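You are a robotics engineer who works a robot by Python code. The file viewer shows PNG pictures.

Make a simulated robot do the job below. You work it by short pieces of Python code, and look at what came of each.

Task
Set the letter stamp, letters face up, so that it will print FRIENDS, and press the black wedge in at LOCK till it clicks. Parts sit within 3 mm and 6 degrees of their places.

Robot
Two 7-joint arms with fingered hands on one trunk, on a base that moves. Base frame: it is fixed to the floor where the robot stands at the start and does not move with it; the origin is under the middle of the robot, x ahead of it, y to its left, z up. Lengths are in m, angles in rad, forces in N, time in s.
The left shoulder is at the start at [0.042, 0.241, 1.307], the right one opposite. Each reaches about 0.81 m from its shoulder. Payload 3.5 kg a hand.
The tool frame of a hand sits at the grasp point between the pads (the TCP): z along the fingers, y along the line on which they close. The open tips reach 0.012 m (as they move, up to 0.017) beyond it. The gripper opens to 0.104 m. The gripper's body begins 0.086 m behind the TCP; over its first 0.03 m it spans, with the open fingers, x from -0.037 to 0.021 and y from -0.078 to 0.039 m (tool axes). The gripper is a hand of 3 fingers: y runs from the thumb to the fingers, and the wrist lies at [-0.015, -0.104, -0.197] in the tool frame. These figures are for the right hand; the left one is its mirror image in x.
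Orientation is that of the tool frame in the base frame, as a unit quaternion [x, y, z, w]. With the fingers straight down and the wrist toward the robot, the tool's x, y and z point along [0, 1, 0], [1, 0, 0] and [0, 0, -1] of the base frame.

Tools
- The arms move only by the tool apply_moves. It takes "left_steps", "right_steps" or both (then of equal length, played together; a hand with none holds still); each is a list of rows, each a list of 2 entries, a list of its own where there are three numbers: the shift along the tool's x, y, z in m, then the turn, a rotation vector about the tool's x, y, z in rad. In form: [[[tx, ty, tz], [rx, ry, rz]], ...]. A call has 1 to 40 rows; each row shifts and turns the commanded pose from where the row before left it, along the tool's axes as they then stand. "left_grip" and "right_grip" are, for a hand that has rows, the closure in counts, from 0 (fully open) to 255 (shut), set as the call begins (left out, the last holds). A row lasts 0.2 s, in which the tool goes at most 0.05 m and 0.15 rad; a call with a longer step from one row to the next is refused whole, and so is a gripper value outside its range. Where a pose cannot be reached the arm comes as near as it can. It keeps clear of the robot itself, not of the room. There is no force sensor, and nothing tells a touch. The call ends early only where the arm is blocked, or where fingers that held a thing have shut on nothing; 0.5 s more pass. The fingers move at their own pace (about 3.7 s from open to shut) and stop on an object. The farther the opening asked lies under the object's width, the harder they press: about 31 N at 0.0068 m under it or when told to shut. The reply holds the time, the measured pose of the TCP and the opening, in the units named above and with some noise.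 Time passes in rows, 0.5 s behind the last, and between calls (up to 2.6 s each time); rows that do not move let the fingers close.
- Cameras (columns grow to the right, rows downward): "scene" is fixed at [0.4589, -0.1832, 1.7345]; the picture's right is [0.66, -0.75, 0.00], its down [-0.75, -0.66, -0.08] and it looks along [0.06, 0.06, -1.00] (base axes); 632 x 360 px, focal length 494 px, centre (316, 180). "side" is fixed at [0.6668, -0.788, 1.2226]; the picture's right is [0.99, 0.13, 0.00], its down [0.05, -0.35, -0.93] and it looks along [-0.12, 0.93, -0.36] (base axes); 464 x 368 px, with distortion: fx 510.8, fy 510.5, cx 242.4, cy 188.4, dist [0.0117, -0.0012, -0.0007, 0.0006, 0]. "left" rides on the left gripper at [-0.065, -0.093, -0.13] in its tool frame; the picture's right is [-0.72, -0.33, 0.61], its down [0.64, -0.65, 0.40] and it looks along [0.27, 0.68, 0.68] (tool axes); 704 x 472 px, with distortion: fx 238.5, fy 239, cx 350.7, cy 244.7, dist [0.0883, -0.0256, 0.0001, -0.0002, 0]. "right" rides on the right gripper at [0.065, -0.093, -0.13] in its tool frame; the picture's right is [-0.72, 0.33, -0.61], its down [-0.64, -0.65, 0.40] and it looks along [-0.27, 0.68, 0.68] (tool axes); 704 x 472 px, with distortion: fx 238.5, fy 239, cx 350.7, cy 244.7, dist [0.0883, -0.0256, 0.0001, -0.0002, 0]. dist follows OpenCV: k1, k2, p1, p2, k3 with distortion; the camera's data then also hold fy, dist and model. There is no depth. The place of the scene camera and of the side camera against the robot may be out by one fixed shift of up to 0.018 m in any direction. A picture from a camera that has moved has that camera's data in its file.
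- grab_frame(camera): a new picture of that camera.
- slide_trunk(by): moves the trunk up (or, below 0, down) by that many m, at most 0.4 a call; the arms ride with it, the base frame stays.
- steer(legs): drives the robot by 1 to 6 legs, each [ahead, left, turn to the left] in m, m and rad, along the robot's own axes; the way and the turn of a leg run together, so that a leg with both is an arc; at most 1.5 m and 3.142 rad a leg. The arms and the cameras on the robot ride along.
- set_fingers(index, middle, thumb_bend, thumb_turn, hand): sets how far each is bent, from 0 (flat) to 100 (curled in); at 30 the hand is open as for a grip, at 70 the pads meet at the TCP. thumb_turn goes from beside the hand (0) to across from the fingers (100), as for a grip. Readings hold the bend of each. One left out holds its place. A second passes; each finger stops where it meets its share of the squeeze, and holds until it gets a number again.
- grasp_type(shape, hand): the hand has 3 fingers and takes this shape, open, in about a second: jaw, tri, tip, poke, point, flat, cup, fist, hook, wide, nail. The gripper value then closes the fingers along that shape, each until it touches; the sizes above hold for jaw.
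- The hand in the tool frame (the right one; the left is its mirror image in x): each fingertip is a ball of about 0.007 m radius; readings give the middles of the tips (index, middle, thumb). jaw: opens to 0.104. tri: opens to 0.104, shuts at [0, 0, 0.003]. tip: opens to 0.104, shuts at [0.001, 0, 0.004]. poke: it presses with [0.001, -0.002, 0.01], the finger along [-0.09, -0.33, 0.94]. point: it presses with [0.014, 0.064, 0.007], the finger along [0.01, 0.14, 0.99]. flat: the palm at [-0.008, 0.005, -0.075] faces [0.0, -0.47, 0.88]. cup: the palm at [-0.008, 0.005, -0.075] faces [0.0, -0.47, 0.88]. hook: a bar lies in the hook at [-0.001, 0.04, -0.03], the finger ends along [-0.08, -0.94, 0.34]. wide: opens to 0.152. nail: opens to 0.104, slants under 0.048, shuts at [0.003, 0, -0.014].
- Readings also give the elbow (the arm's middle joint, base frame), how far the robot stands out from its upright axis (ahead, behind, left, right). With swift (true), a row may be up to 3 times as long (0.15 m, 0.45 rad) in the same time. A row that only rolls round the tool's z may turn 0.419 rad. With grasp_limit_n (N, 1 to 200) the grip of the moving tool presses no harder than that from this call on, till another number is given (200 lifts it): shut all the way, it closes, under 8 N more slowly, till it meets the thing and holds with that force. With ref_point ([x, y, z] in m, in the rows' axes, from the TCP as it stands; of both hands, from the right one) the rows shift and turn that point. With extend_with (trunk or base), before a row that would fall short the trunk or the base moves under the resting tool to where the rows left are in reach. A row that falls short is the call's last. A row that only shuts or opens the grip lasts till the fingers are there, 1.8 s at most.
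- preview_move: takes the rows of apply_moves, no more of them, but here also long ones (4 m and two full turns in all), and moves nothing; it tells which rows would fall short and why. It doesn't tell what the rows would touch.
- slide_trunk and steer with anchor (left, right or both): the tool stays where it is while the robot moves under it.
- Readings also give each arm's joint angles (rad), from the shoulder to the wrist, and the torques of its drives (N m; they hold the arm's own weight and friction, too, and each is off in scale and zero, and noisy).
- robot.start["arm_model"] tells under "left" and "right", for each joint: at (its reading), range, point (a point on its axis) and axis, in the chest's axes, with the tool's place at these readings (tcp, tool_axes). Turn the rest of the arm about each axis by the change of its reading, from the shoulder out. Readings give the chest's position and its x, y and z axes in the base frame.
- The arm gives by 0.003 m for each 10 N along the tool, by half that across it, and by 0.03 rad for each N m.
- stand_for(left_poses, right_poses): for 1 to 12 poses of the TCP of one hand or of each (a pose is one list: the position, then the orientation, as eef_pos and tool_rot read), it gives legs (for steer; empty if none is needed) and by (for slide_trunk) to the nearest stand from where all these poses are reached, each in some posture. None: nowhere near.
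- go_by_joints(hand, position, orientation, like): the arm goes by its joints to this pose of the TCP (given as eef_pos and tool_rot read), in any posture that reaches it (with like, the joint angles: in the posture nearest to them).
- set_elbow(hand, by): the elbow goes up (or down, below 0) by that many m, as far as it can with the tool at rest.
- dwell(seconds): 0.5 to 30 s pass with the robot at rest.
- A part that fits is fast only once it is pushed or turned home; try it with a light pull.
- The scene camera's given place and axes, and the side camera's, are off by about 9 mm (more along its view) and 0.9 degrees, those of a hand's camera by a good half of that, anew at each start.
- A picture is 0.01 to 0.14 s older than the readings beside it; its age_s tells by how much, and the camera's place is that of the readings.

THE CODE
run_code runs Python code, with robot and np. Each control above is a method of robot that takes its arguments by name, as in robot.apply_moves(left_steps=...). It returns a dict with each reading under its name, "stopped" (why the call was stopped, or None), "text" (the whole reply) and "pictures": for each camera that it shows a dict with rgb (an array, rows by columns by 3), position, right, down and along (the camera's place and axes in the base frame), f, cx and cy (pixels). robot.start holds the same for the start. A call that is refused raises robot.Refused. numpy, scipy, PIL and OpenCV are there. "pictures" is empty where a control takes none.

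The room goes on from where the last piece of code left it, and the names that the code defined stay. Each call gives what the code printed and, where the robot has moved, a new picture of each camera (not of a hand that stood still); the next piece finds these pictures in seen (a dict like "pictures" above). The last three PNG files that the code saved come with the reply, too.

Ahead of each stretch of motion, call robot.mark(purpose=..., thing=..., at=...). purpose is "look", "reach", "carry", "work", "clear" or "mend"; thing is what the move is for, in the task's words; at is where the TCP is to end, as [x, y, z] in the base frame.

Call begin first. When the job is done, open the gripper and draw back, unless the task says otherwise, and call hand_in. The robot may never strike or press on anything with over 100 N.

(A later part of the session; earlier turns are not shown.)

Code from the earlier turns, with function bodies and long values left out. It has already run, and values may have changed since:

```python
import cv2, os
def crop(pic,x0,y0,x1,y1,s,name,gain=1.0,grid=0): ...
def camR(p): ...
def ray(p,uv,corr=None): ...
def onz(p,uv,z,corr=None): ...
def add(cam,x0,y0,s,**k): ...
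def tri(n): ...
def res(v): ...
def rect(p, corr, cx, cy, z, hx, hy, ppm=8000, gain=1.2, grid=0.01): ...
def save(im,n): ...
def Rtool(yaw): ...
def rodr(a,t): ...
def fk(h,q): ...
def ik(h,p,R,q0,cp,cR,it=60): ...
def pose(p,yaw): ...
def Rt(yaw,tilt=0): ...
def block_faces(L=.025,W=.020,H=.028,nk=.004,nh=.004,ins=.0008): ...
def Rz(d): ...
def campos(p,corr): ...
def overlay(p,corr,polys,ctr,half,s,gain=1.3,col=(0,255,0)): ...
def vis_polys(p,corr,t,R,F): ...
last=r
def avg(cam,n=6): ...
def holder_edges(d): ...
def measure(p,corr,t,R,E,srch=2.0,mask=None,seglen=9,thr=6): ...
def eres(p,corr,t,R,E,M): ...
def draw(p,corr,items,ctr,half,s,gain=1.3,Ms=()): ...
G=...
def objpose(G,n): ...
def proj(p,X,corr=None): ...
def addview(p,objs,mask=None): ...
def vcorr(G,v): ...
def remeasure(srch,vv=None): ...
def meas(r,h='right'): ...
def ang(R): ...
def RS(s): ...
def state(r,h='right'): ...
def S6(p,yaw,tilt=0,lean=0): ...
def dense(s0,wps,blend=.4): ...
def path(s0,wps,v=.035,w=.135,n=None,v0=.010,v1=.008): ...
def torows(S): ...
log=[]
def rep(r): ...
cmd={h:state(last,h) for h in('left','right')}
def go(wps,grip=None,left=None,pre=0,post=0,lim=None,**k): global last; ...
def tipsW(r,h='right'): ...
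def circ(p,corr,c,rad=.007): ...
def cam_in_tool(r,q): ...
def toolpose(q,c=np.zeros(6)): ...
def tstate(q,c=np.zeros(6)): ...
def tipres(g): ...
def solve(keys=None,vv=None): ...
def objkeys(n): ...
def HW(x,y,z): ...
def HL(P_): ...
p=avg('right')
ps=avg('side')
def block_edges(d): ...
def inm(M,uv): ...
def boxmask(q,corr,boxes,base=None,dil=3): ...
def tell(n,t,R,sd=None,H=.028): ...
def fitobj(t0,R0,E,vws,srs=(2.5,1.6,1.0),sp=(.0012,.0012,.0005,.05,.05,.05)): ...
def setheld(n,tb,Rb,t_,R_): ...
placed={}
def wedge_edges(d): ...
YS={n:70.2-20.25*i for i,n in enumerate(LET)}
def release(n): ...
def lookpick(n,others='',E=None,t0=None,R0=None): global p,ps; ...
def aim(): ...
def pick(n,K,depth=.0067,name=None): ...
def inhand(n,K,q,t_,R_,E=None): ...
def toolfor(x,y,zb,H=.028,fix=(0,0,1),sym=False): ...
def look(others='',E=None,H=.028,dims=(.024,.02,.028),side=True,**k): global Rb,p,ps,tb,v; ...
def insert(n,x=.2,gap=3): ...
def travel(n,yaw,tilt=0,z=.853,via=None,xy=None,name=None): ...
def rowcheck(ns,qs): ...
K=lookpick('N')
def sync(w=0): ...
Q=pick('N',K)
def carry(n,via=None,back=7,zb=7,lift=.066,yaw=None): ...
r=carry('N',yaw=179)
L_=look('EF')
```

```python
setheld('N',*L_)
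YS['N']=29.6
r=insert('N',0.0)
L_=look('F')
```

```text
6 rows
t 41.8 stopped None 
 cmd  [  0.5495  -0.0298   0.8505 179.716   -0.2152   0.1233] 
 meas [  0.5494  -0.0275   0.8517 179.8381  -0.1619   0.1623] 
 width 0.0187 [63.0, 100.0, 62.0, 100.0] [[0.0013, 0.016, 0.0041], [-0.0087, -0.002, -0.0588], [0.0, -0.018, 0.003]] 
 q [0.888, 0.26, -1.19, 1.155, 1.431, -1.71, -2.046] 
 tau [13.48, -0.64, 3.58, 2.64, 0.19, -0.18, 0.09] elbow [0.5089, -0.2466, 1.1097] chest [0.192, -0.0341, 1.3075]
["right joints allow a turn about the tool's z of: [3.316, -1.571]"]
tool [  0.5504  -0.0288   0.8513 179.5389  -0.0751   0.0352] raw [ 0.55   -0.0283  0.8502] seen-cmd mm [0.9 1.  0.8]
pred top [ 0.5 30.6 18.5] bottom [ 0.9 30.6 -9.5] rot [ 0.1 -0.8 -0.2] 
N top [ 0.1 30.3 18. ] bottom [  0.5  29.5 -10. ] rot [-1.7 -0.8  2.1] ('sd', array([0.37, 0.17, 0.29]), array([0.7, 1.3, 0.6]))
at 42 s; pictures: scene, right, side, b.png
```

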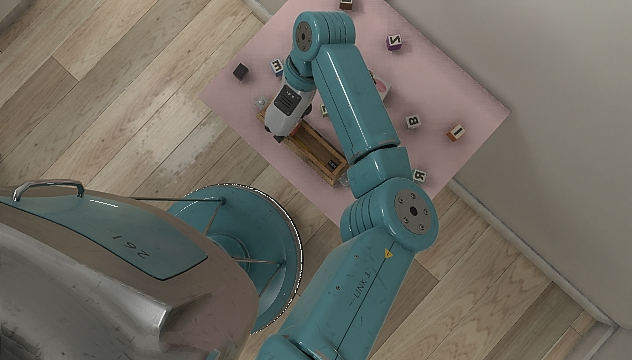

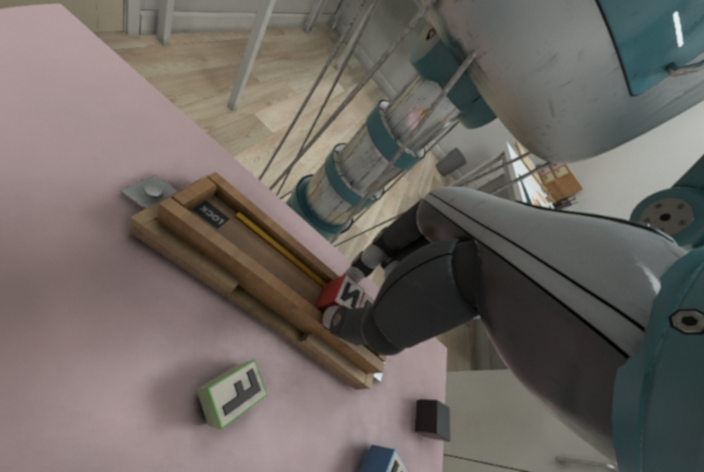

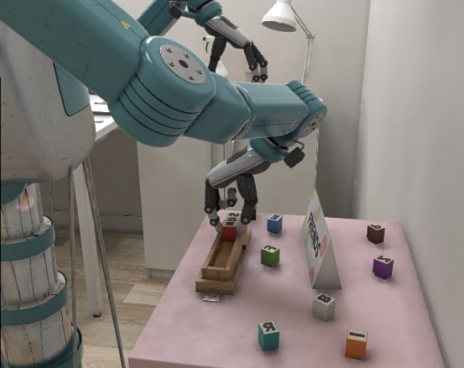

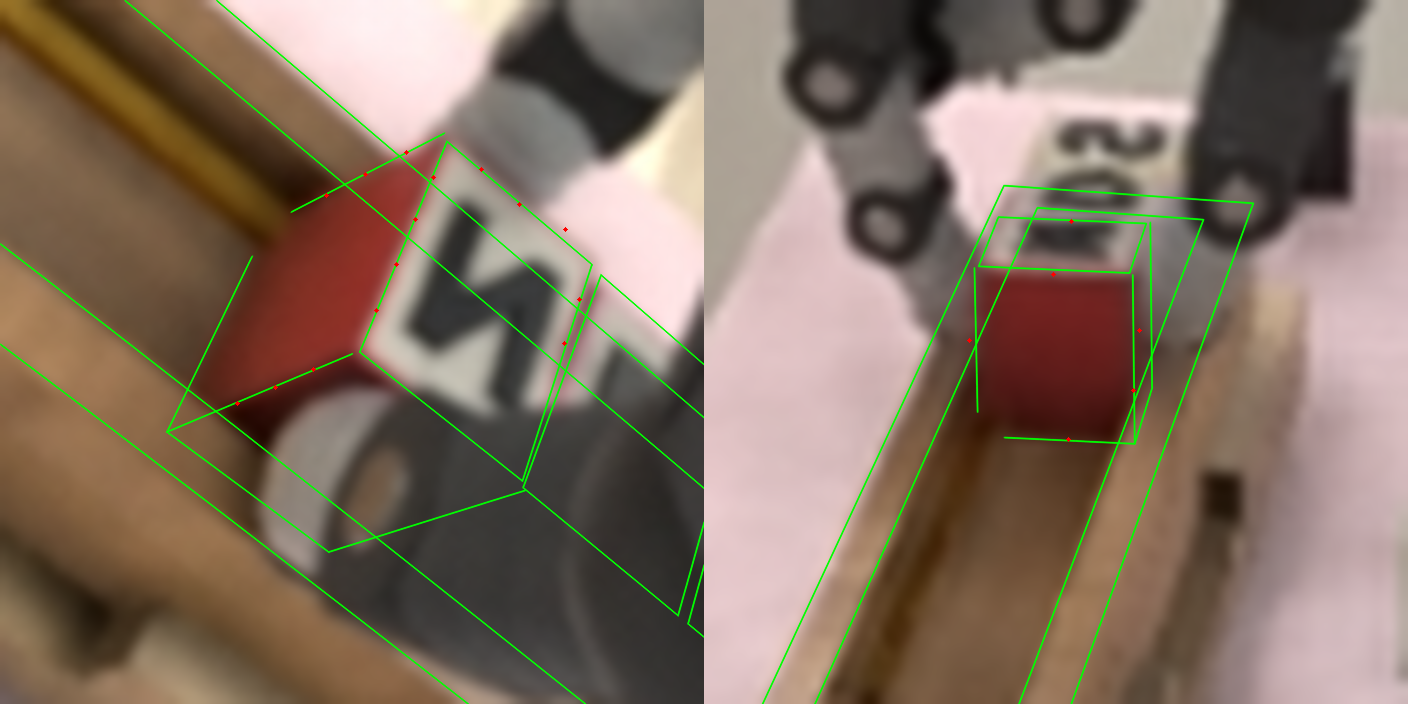

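```python
def done(n):
    r=release(n); assert r['right_width']>.033
    placed[n]=(HW(0,YS[n]/1e3,.0175),Rz(G['hp'][3])); cmd['right'][:3]=.5*(cmd['right'][:3]+L_[2])
done('N')
r=travel('E',69.4)
K=lookpick('E')
rowcheck('SDN',[(avg('scene'),G['cscene']),(p,G['cright'])])
```

```text
1 rows
t 43.4 stopped None 
 cmd  [  0.5495  -0.0298   0.8505 179.716   -0.2152   0.1233] 
 meas [  0.5496  -0.0276   0.8518 179.8381  -0.1619   0.1623] 
 width 0.0403 [53.0, 93.0, 54.0, 100.0] [[-0.0002, 0.0281, 0.0037], [-0.0088, -0.0025, -0.0478], [-0.0002, -0.0287, 0.0029]] 
 q [0.888, 0.26, -1.19, 1.157, 1.429, -1.71, -2.046] 
 tau [12.75, -0.64, 3.67, 2.62, 0.34, -0.3, 0.06] elbow [0.5089, -0.2466, 1.1097] chest [0.1921, -0.0342, 1.3075]
["right joints allow a turn about the tool's z of: [3.316, -1.571]"]
19 rows
t 47.7 stopped None 
 cmd  [ 0.6182  0.0682  0.853  69.4     0.      0.    ] 
 meas [ 0.6175  0.0702  0.8513 69.8514  0.1128 -0.02  ] 
 width 0.0405 [53.0, 93.0, 53.0, 100.0] [[-0.0002, 0.0281, 0.0037], [-0.0089, -0.003, -0.0474], [-0.0002, -0.0287, 0.0029]] 
 q [0.588, 0.29, -0.901, 1.487, 0.668, -0.981, -0.147] 
 tau [10.47, -0.95, 3.17, 4.17, -0.03, 0.64, 0.03] elbow [0.4547, -0.2734, 1.0611] chest [0.1921, -0.0342, 1.3076]
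["right joints allow a turn about the tool's z of: [1.222, -1.396]"]
tool raw [ 0.6168  0.0695  0.8518 69.8223 -0.0175  0.1831]
E seen at [0.618  0.0702 0.8271] 68.63189275268351 expected [0.6182 0.0682 0.8271] 69.35499224718569 sd [0.0002 0.0002 0.0004 0.0029 0.0028 0.0087]
at 48 s; pictures: scene, right, side, b.png, c.png
```

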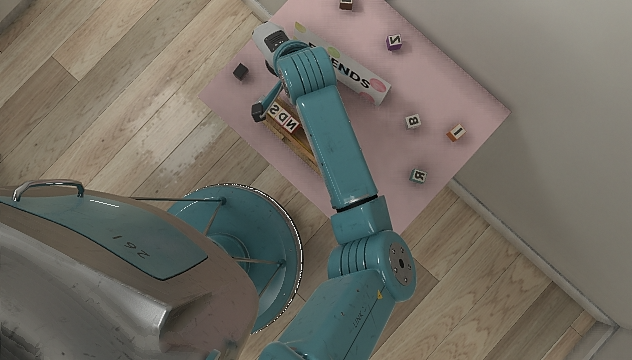

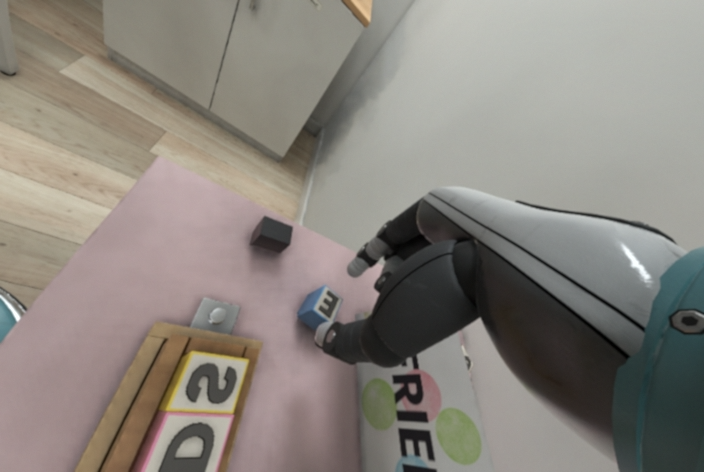

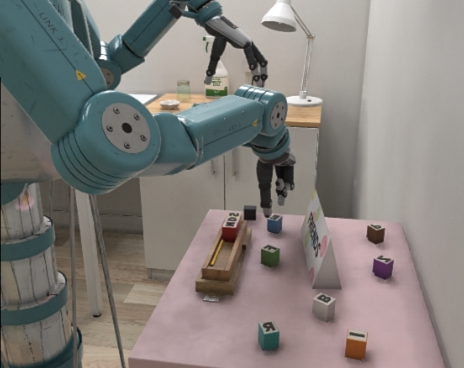

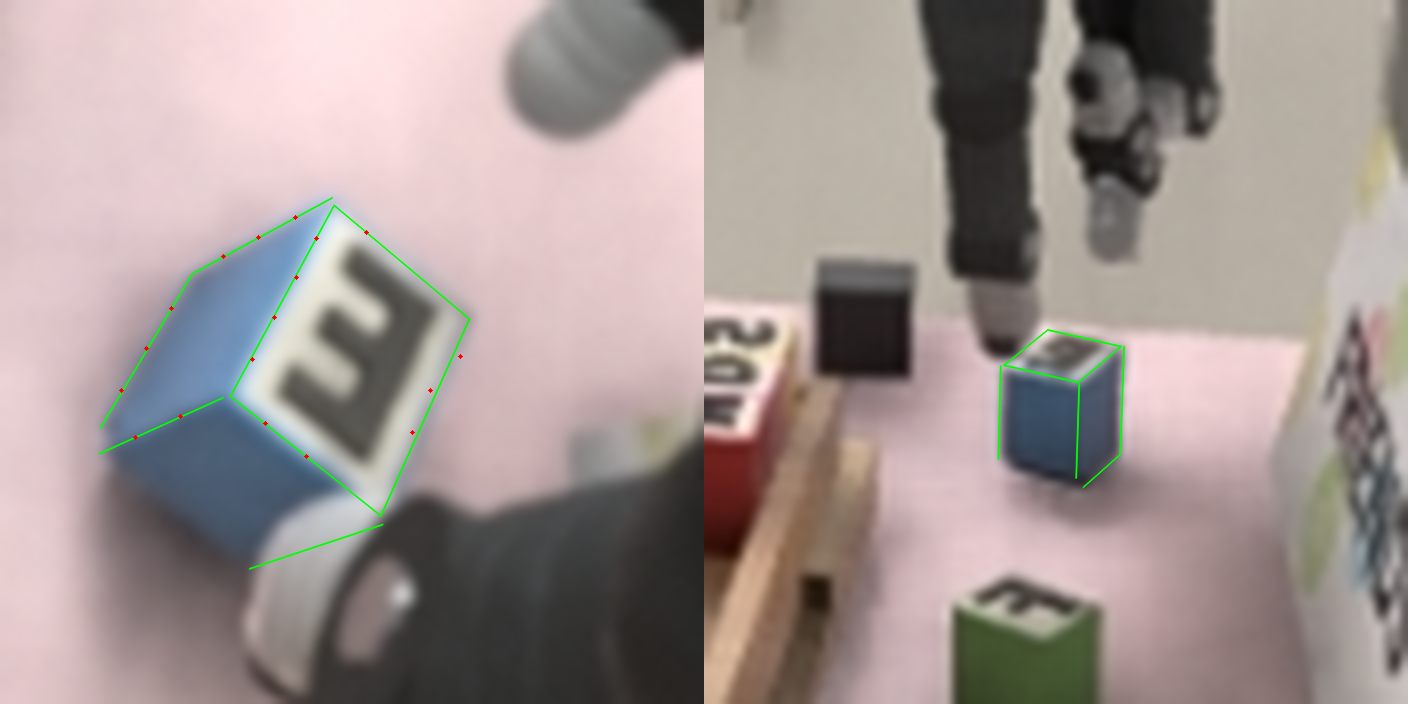

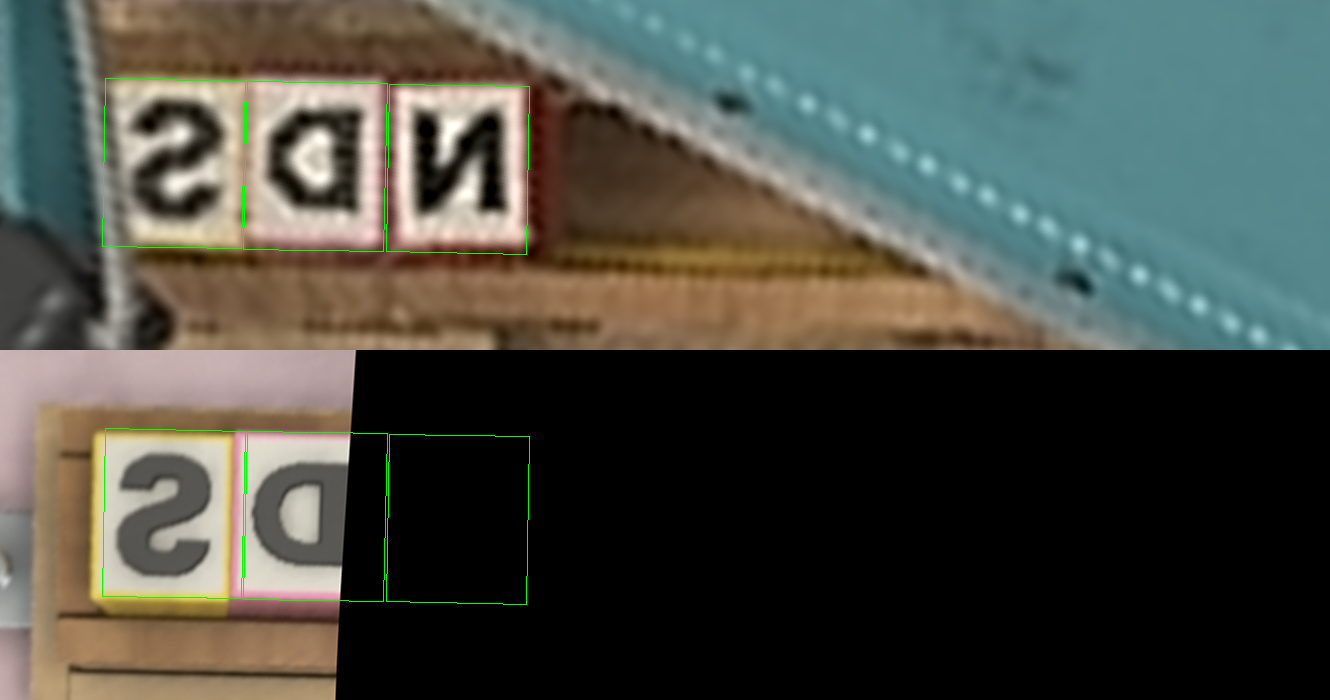

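```python
Q=pick('E',K); inhand('E',K,*Q)
assert .013<last['right_width']<.027
r=carry('E',via=[S6([.595,-.035,.897],25)],yaw=0)
L_=look('F')
```

```text
3 rows
t 48.6 stopped None 
 cmd  [ 0.6182  0.0709  0.8244 68.6319  0.      0.    ] 
 meas [ 0.6195  0.0718  0.8244 68.3243  0.0695 -0.2467] 
 width 0.0405 [53.0, 93.0, 53.0, 100.0] [[-0.0002, 0.0281, 0.0037], [-0.0089, -0.003, -0.0474], [-0.0002, -0.0287, 0.0029]] 
 q [0.567, 0.26, -0.906, 1.391, 0.644, -0.897, -0.164] 
 tau [10.65, -1.23, 2.99, 4.46, -0.01, 0.62, 0.07] elbow [0.4472, -0.2665, 1.0563] chest [0.1921, -0.0342, 1.3076]
["right joints allow a turn about the tool's z of: [1.047, -1.222]"]
1 rows
t 50.3 stopped None 
 cmd  [ 0.6182  0.0709  0.8244 68.6319  0.      0.    ] 
 meas [ 0.6195  0.0717  0.8247 68.3243  0.0695 -0.2467] 
 width 0.0193 [64.0, 96.0, 61.0, 100.0] [[-0.0004, 0.0142, 0.0043], [-0.0092, -0.0025, -0.0514], [0.0001, -0.019, 0.003]] 
 q [0.567, 0.26, -0.906, 1.395, 0.644, -0.897, -0.162] 
 tau [10.89, -1.18, 3.09, 4.27, 0.03, 0.56, 0.07] elbow [0.4473, -0.2647, 1.0552] chest [0.1921, -0.0342, 1.3076]
["right joints allow a turn about the tool's z of: [1.047, -1.222]"]
tool raw [ 0.6203  0.0699  0.8237 68.3425  0.2207 -0.0631]
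in hand [ 0.0011 -0.0013 -0.0037] moved [ 0.0008 -0.0011  0.0002] [-0.3746  0.2213  0.5614]
hover [ 0.5501 -0.0572  0.8678 -2.0371 -0.      0.    ]
14 rows
t 53.5 stopped None 
 cmd  [ 0.5501 -0.0572  0.8678 -2.0371 -0.      0.    ] 
 meas [ 0.5511 -0.0586  0.8664 -2.4311 -0.1654 -0.1586] 
 width 0.0194 [64.0, 100.0, 61.0, 100.0] [[-0.0005, 0.0152, 0.005], [-0.0078, -0.0033, -0.0575], [0.0001, -0.019, 0.003]] 
 q [0.04, 0.248, -0.717, 2.051, -0.394, -1.546, 1.033] 
 tau [4.65, -0.73, 0.8, 4.69, -0.55, 0.43, 0.08] elbow [0.309, -0.3071, 1.0088] chest [0.1919, -0.0342, 1.308]
["right joints allow a turn about the tool's z of: [0.524, -4.887]"]
tool [ 0.5496 -0.0588  0.8671 -2.5053 -0.153  -0.2273] raw [ 0.5495 -0.058   0.8668] seen-cmd mm [-0.5 -1.6 -0.7]
pred top [-0.8  0.7 34.3] bottom [-0.9  1.   6.3] rot [ 0.5  0.3 -0.5] 
E top [-0.5  0.3 33.5] bottom [-0.4  1.2  5.5] rot [ 1.8 -0.3 -0.5] ('sd', array([0.3 , 0.13, 0.23]), array([0.3, 1.1, 0.5]))
at 54 s; pictures: scene, right, side, a.png, b.png
```

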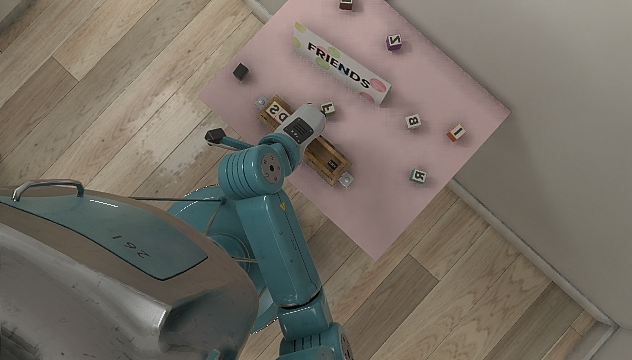

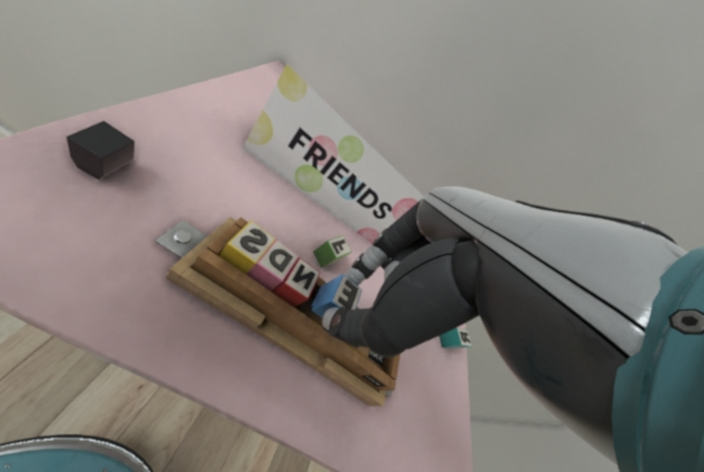

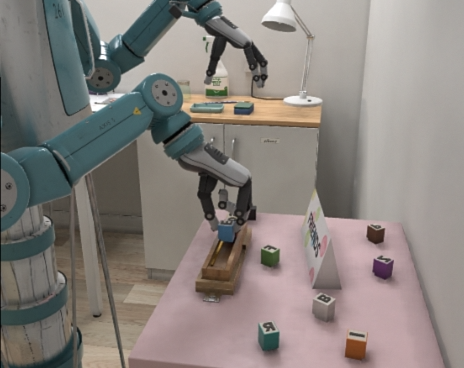

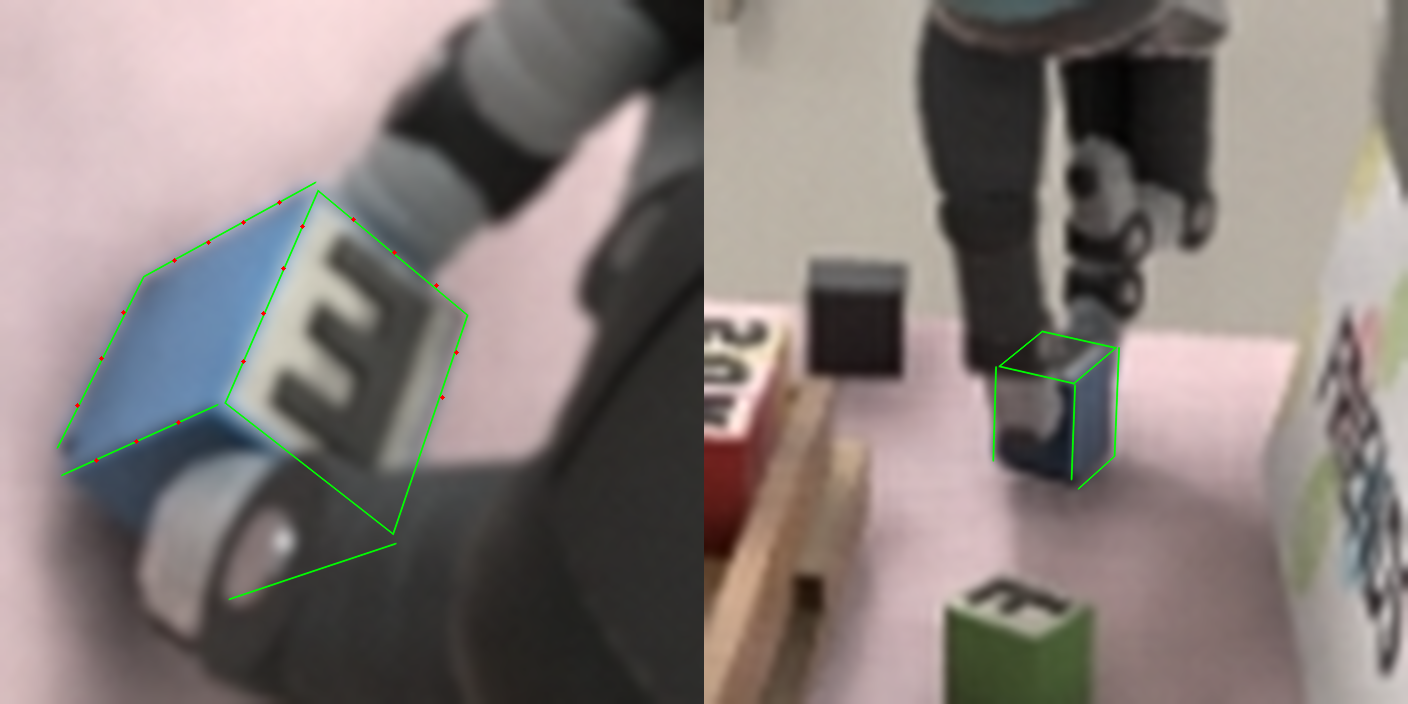

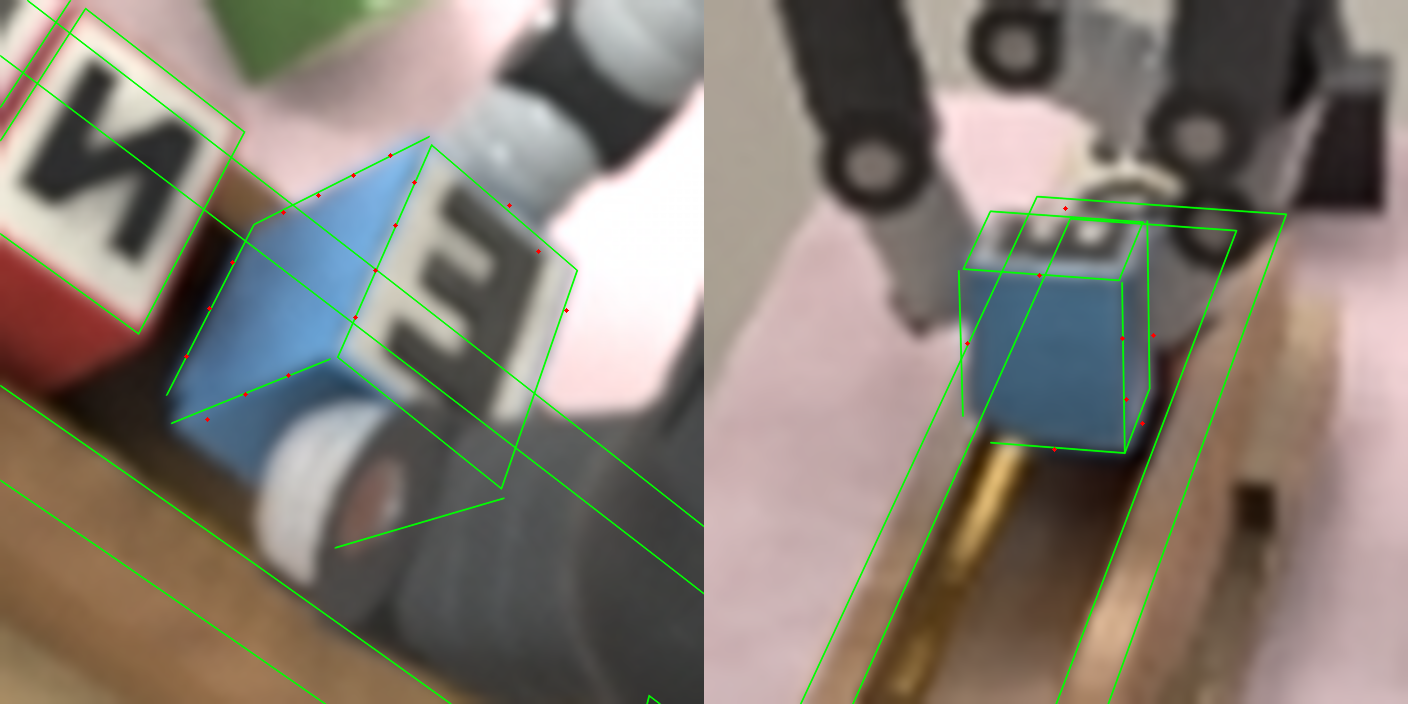

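```python
def insert(n,x=.0,gap=3,short=.6,zf=-10.4):
    y=YS[n]-short
    return go([toolfor(x-.2,y-gap-.5,2),toolfor(x,y-gap,-9),toolfor(x,y,zf)],v=.004,v0=.004,v1=.002)
setheld('E',*L_)
r=insert('E',0.0)
L_=look('F')
```

```text
6 rows
t 55.0 stopped None 
 cmd  [ 0.5502 -0.0509  0.8512 -2.0131 -0.153  -0.2273] 
 meas [ 0.5511 -0.0487  0.8511 -1.7827 -0.4861  0.0076] 
 width 0.0194 [64.0, 100.0, 61.0, 100.0] [[-0.0005, 0.0152, 0.005], [-0.0078, -0.0033, -0.0575], [0.0001, -0.019, 0.003]] 
 q [0.044, 0.229, -0.726, 1.988, -0.4, -1.496, 1.051] 
 tau [4.7, -1.41, 0.65, 4.76, -0.53, 0.4, 0.1] elbow [0.3104, -0.3016, 1.0094] chest [0.192, -0.0341, 1.308]
["right joints allow a turn about the tool's z of: [0.524, -4.712]"]
tool [ 0.5503 -0.0499  0.8516 -1.8716 -0.5235  0.051 ] raw [ 0.5508 -0.0499  0.8511] seen-cmd mm [0.1 1.1 0.3]
pred top [-0.   9.2 17.9] bottom [ -0.1  10.2 -10.1] rot [2.2 0.  0.1] 
E top [-0.3  9.9 17.9] bottom [ -2.1  11.7 -10. ] rot [ 3.7  3.7 -2.6] ('sd', array([0.3 , 0.14, 0.23]), array([0.6, 1.1, 0.6]))
at 55 s; pictures: scene, right, side, b.png
```

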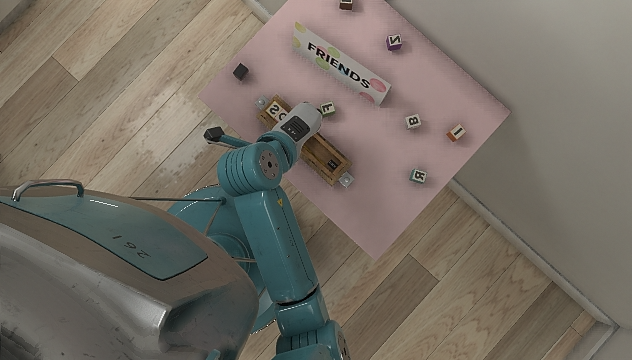

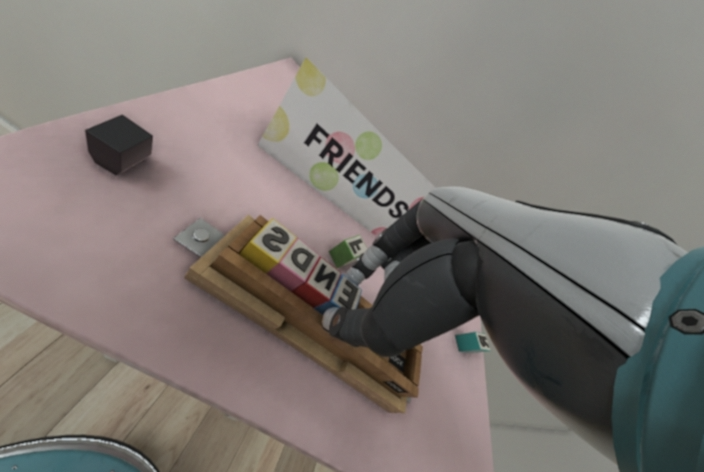

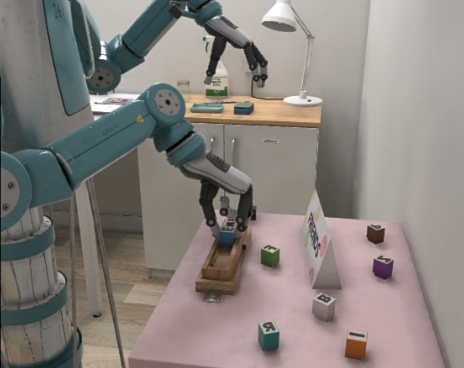

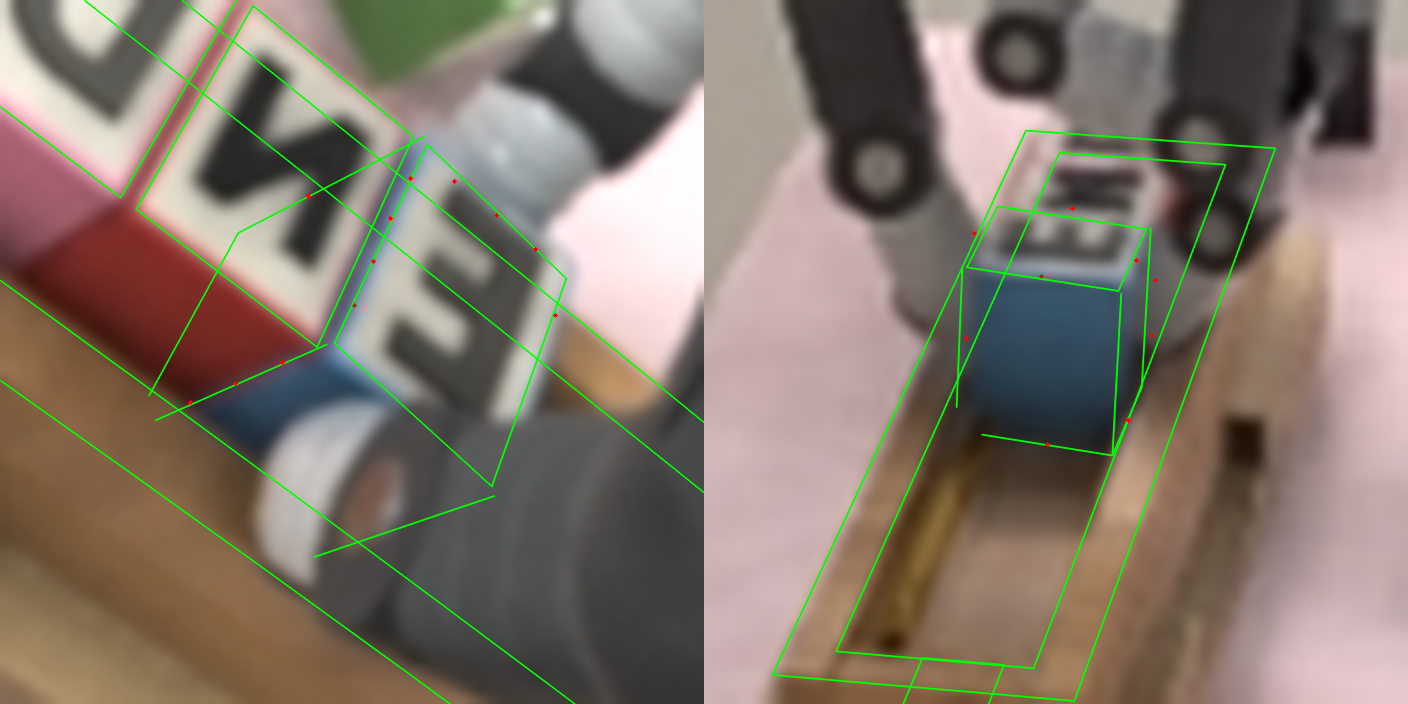

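```python
done('E')
r=travel('I',-9.7,via=[S6([.63,-.19,.905],-7)])
K=lookpick('I')
rowcheck('SDNE',[(avg('scene'),G['cscene']),(ps,G['cside'])])
```

```text
1 rows
t 56.6 stopped None 
 cmd  [ 0.5502 -0.0509  0.8512 -2.0131 -0.153  -0.2273] 
 meas [ 0.5509 -0.0486  0.8513 -1.7827 -0.4861  0.0076] 
 width 0.0428 [53.0, 93.0, 53.0, 100.0] [[-0.0002, 0.0287, 0.0046], [-0.009, -0.0044, -0.0483], [-0.0004, -0.0301, 0.0028]] 
 q [0.044, 0.229, -0.726, 1.988, -0.398, -1.496, 1.051] 
 tau [5.02, -1.0, 0.74, 4.75, -0.51, 0.32, 0.08] elbow [0.3104, -0.3016, 1.0094] chest [0.192, -0.0342, 1.308]
["right joints allow a turn about the tool's z of: [0.524, -4.712]"]
14 rows
t 59.8 stopped None 
 cmd  [ 0.744  -0.2604  0.853  -9.7     0.      0.    ] 
 meas [ 0.745  -0.259   0.8541 -9.4934 -0.2356  0.1009] 
 width 0.0425 [53.0, 93.0, 53.0, 100.0] [[-0.0002, 0.0287, 0.0046], [-0.0091, -0.004, -0.047], [-0.0004, -0.0301, 0.0028]] 
 q [0.237, 0.55, -0.257, 1.611, 0.147, -1.155, 0.768] 
 tau [8.27, 5.01, 2.87, 4.03, -0.44, 0.52, 0.11] elbow [0.3923, -0.384, 1.0531] chest [0.192, -0.0341, 1.3077]
["right joints allow a turn about the tool's z of: [1.92, -1.92]"]
tool raw [ 0.7456 -0.2595  0.8531 -9.5363 -0.193   0.257 ]
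I seen at [ 0.7449 -0.2609  0.8272] 171.10794431694276 expected [ 0.744  -0.2604  0.8271] 170.2969946815123 sd [0.0002 0.0002 0.0004 0.0029 0.0029 0.0129]
at 60 s; pictures: scene, right, side, b.png, c.png
```

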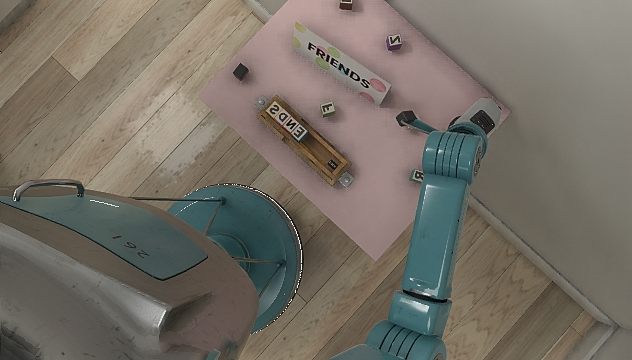

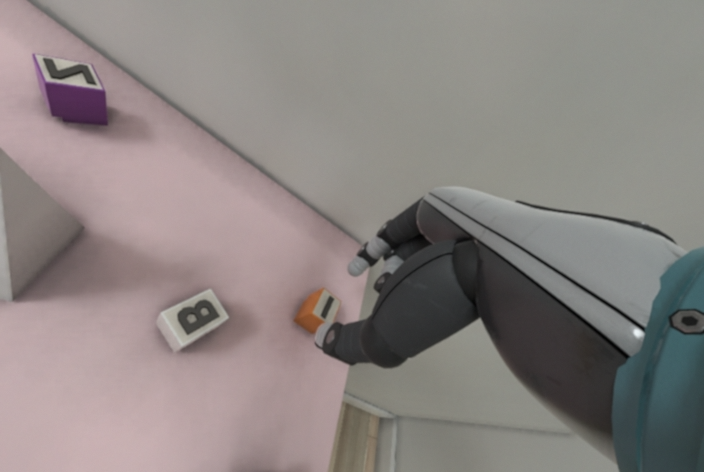

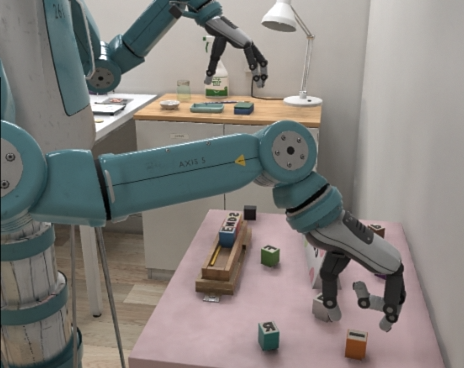

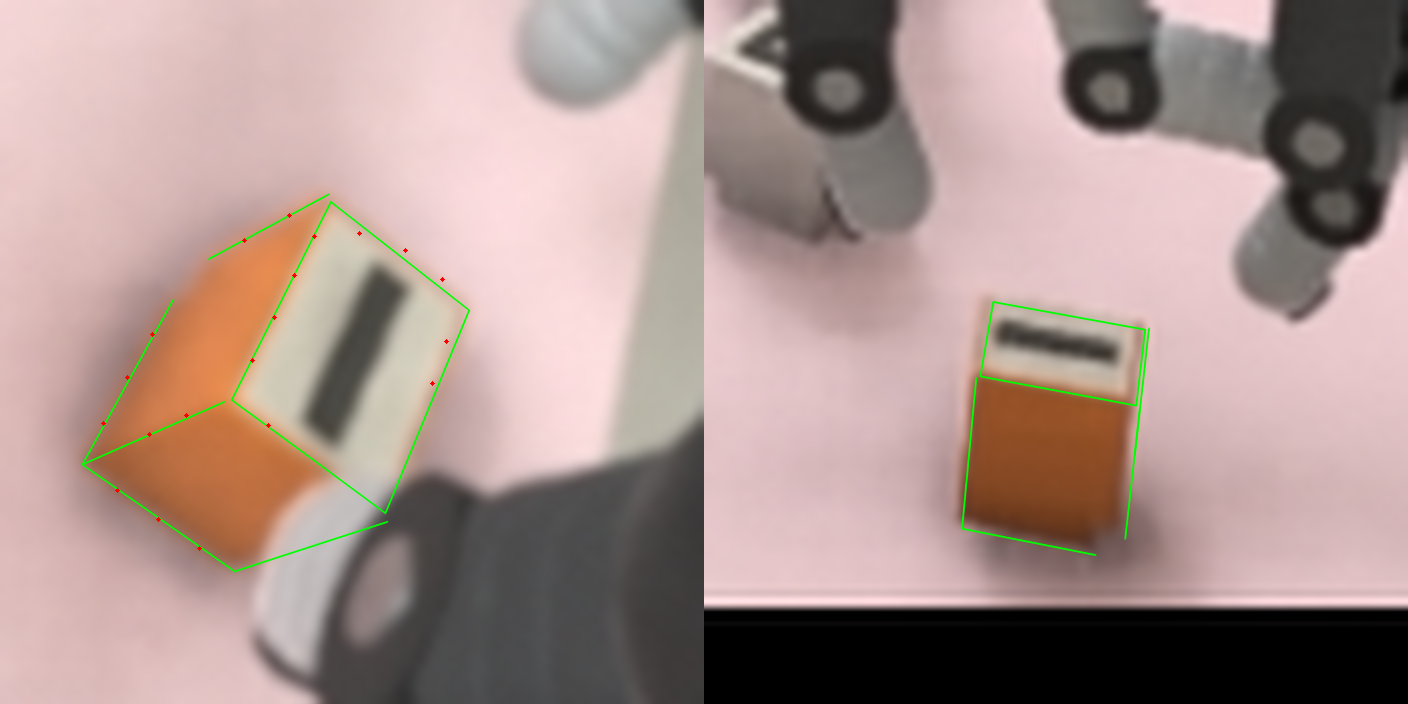

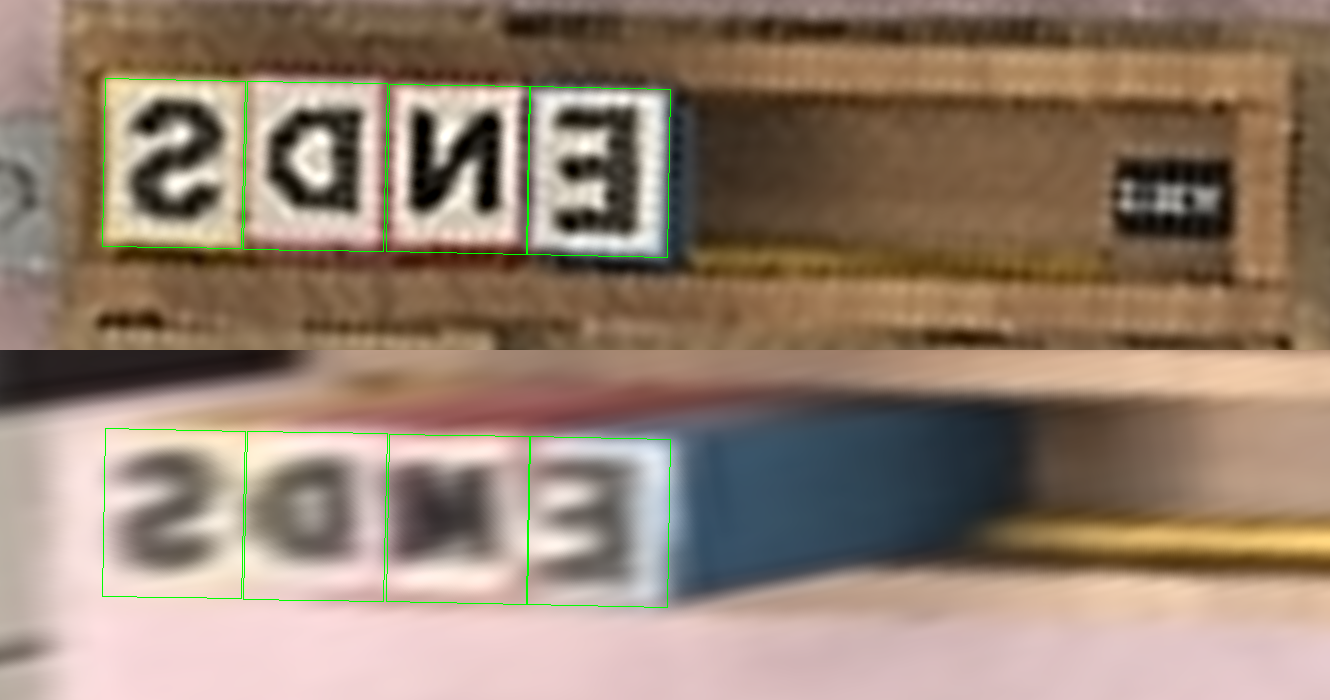

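```python
Q=pick('I',K); inhand('I',K,*Q)
assert .013<last['right_width']<.027
r=carry('I',via=[S6([.62,-.19,.90],95)],yaw=179)
L_=look('F')
```

```text
3 rows
t 60.9 stopped None 
 cmd  [ 0.7456 -0.261   0.8245 -8.8921  0.      0.    ] 
 meas [ 0.7453 -0.2593  0.8226 -9.083   0.2359 -0.1   ] 
 width 0.0425 [53.0, 93.0, 53.0, 100.0] [[-0.0002, 0.0287, 0.0046], [-0.0091, -0.004, -0.047], [-0.0004, -0.0301, 0.0028]] 
 q [0.232, 0.522, -0.274, 1.517, 0.112, -1.056, 0.768] 
 tau [8.38, 4.92, 3.09, 4.37, -0.45, 0.38, 0.11] elbow [0.3885, -0.3766, 1.0522] chest [0.1921, -0.0342, 1.3077]
["right joints allow a turn about the tool's z of: [1.745, -1.745]"]
1 rows
t 62.6 stopped None 
 cmd  [ 0.7456 -0.261   0.8245 -8.8921  0.      0.    ] 
 meas [ 0.7452 -0.2591  0.8227 -9.083   0.2359 -0.1   ] 
 width 0.0197 [65.0, 96.0, 60.0, 100.0] [[0.0001, 0.013, 0.0039], [-0.0091, -0.0032, -0.0512], [-0.0002, -0.02, 0.003]] 
 q [0.232, 0.522, -0.274, 1.517, 0.11, -1.058, 0.77] 
 tau [8.69, 5.06, 3.09, 4.2, -0.39, 0.46, 0.07] elbow [0.3885, -0.3766, 1.0522] chest [0.192, -0.0342, 1.3077]
["right joints allow a turn about the tool's z of: [1.745, -1.745]"]
tool raw [ 0.7458 -0.2605  0.8243 -9.0434  0.1536 -0.0863]
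in hand [-0.0013 -0.0011 -0.003 ] moved [-0.0004 -0.0006  0.0001] [ 1.1078 -0.4502  0.443 ]
hover [  0.5472  -0.0769   0.8685 178.2237  -0.       0.    ]
29 rows
t 68.9 stopped None 
 cmd  [  0.5472  -0.0769   0.8685 178.2237  -0.       0.    ] 
 meas [  0.5466  -0.0758   0.8689 178.055   -0.1648  -0.1593] 
 width 0.0176 [64.0, 100.0, 61.0, 100.0] [[0.0009, 0.014, 0.0032], [-0.0092, -0.0014, -0.0581], [-0.0002, -0.02, 0.003]] 
 q [0.84, 0.433, -1.134, 1.372, 1.461, -1.749, -1.986] 
 tau [12.53, 1.17, 4.26, 2.92, 0.35, -0.36, 0.09] elbow [0.5033, -0.2984, 1.1136] chest [0.1921, -0.0341, 1.3074]
["right joints allow a turn about the tool's z of: [3.491, -1.745]"]
tool [  0.5476  -0.0769   0.8687 178.0143  -0.3158  -0.1468] raw [ 0.5478 -0.0755  0.8688] seen-cmd mm [ 0.4 -0.   0.1]
pred top [ -0.  -17.2  35.1] bottom [ -0.2 -18.1   7.1] rot [-1.7  0.3 -0.2] 
I top [  0.2 -17.9  35.8] bottom [  0.5 -18.6   7.8] rot [-1.6 -0.6 -0.2] ('sd', array([0.33, 0.16, 0.27]), array([0.4, 1.1, 0.6]))
at 69 s; pictures: scene, right, side, a.png, b.png
```

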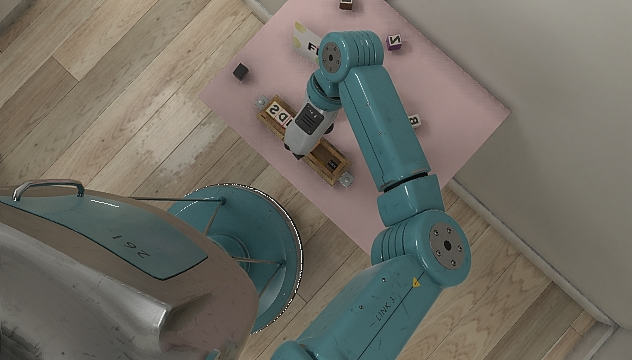

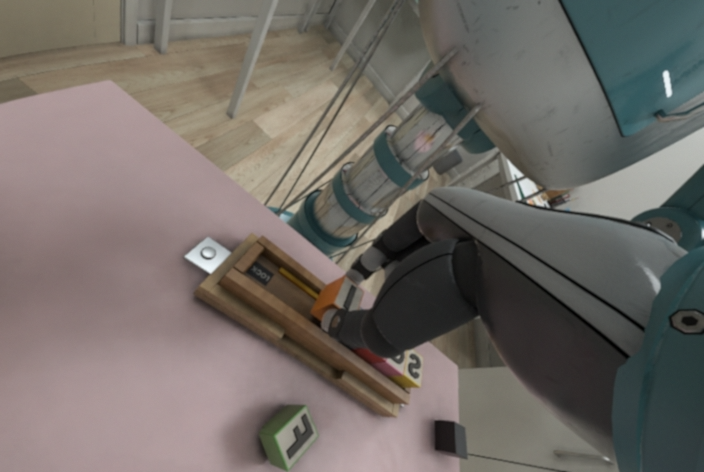

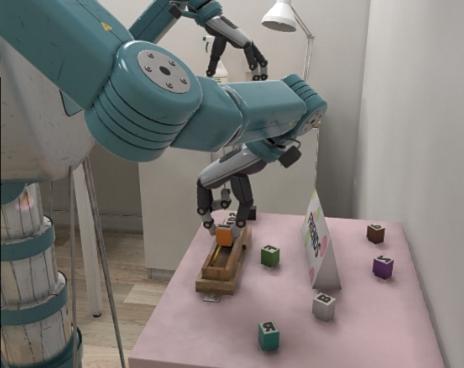

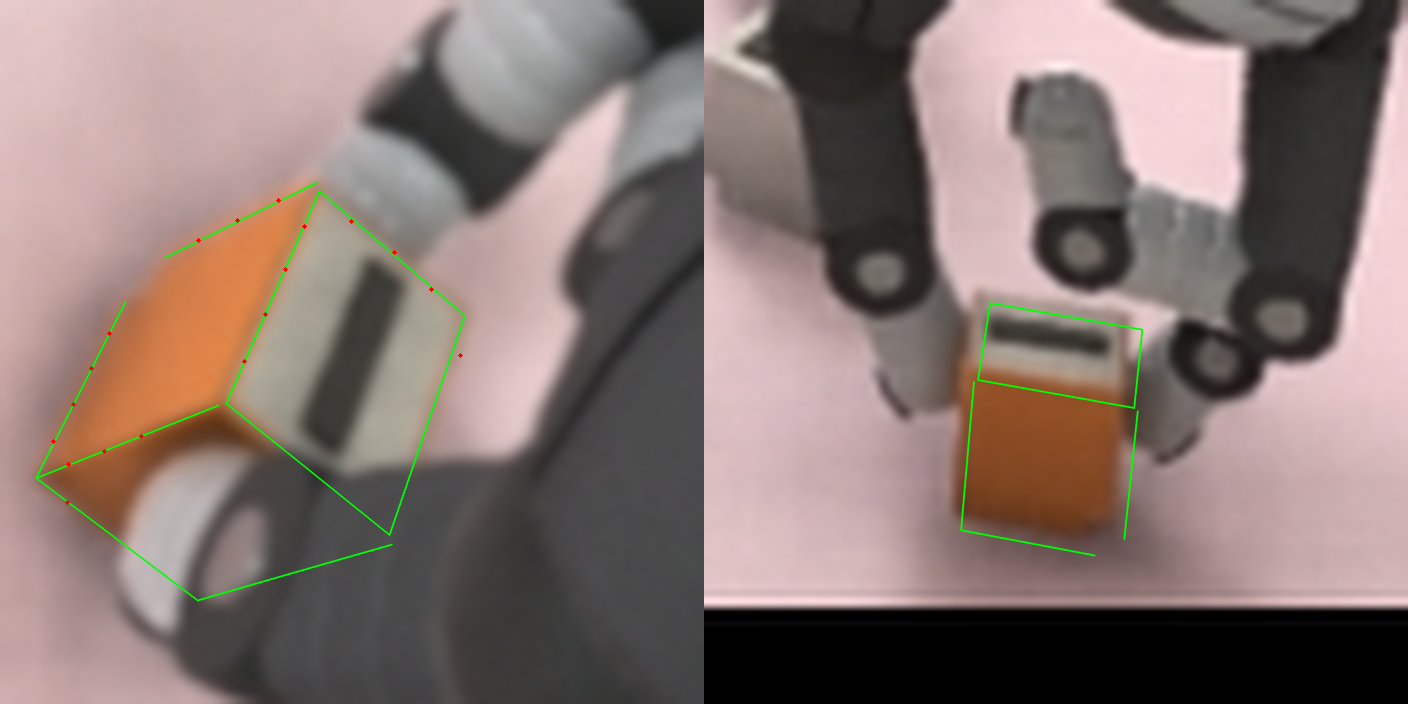

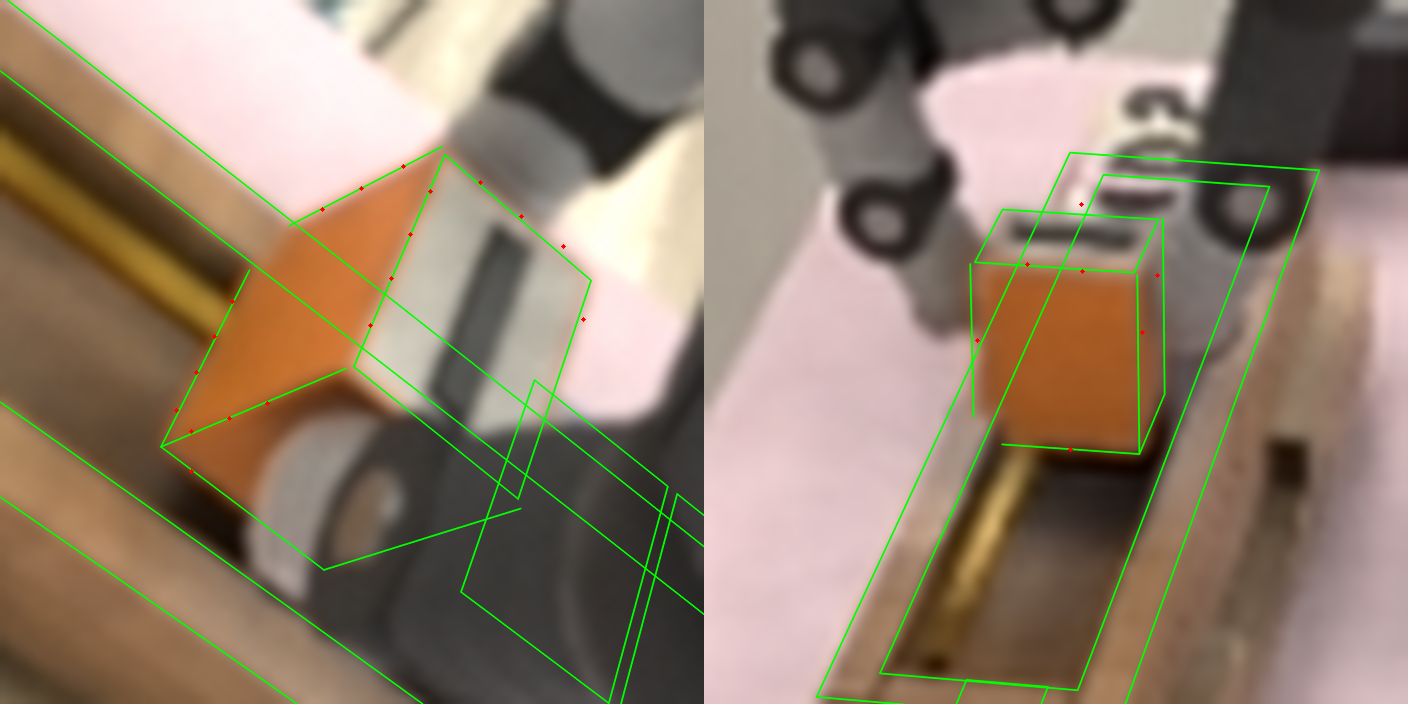

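```python
def insert(n,x=.0,gap=3,short=.6,zf=-10.4,fx=.8):
    y=YS[n]-short; k=dict(fix=(fx,0,1))
    return go([toolfor(x-.2,y-gap-.5,2,**k),toolfor(x,y-gap,-9,**k),toolfor(x,y,zf,**k)],v=.004,v0=.004,v1=.002)
setheld('I',*L_)
r=insert('I',-.5)
L_=look('F')
```

```text
6 rows
t 70.5 stopped None 
 cmd  [  0.5468  -0.0702   0.8505 178.2275   0.9483  -0.1598] 
 meas [  0.5461  -0.0688   0.8491 178.5407   1.0544   0.0676] 
 width 0.0178 [64.0, 100.0, 61.0, 100.0] [[0.0014, 0.0131, 0.0043], [-0.0092, -0.0014, -0.0581], [-0.0002, -0.02, 0.003]] 
 q [0.824, 0.398, -1.145, 1.306, 1.435, -1.707, -2.04] 
 tau [11.16, 0.19, 3.26, 2.28, 0.34, -0.02, -0.03] elbow [0.5034, -0.2904, 1.1042] chest [0.192, -0.0343, 1.3075]
["right joints allow a turn about the tool's z of: [3.316, -1.745]"]
tool [  0.5467  -0.0689   0.8495 178.3998   0.9442   0.0952] raw [ 0.5471 -0.0687  0.8483] seen-cmd mm [-0.1  1.3 -1. ]
pred top [ -0.9 -10.   16.6] bottom [ -0.5 -10.1 -11.4] rot [-0.3 -0.9  0.2] 
I top [ -0.6 -10.2  16.7] bottom [ -1.6  -9.7 -11.3] rot [1. 2. 1.] ('sd', array([0.34, 0.18, 0.29]), array([0.7, 1.3, 0.5]))
at 70 s; pictures: scene, right, side, b.png
```

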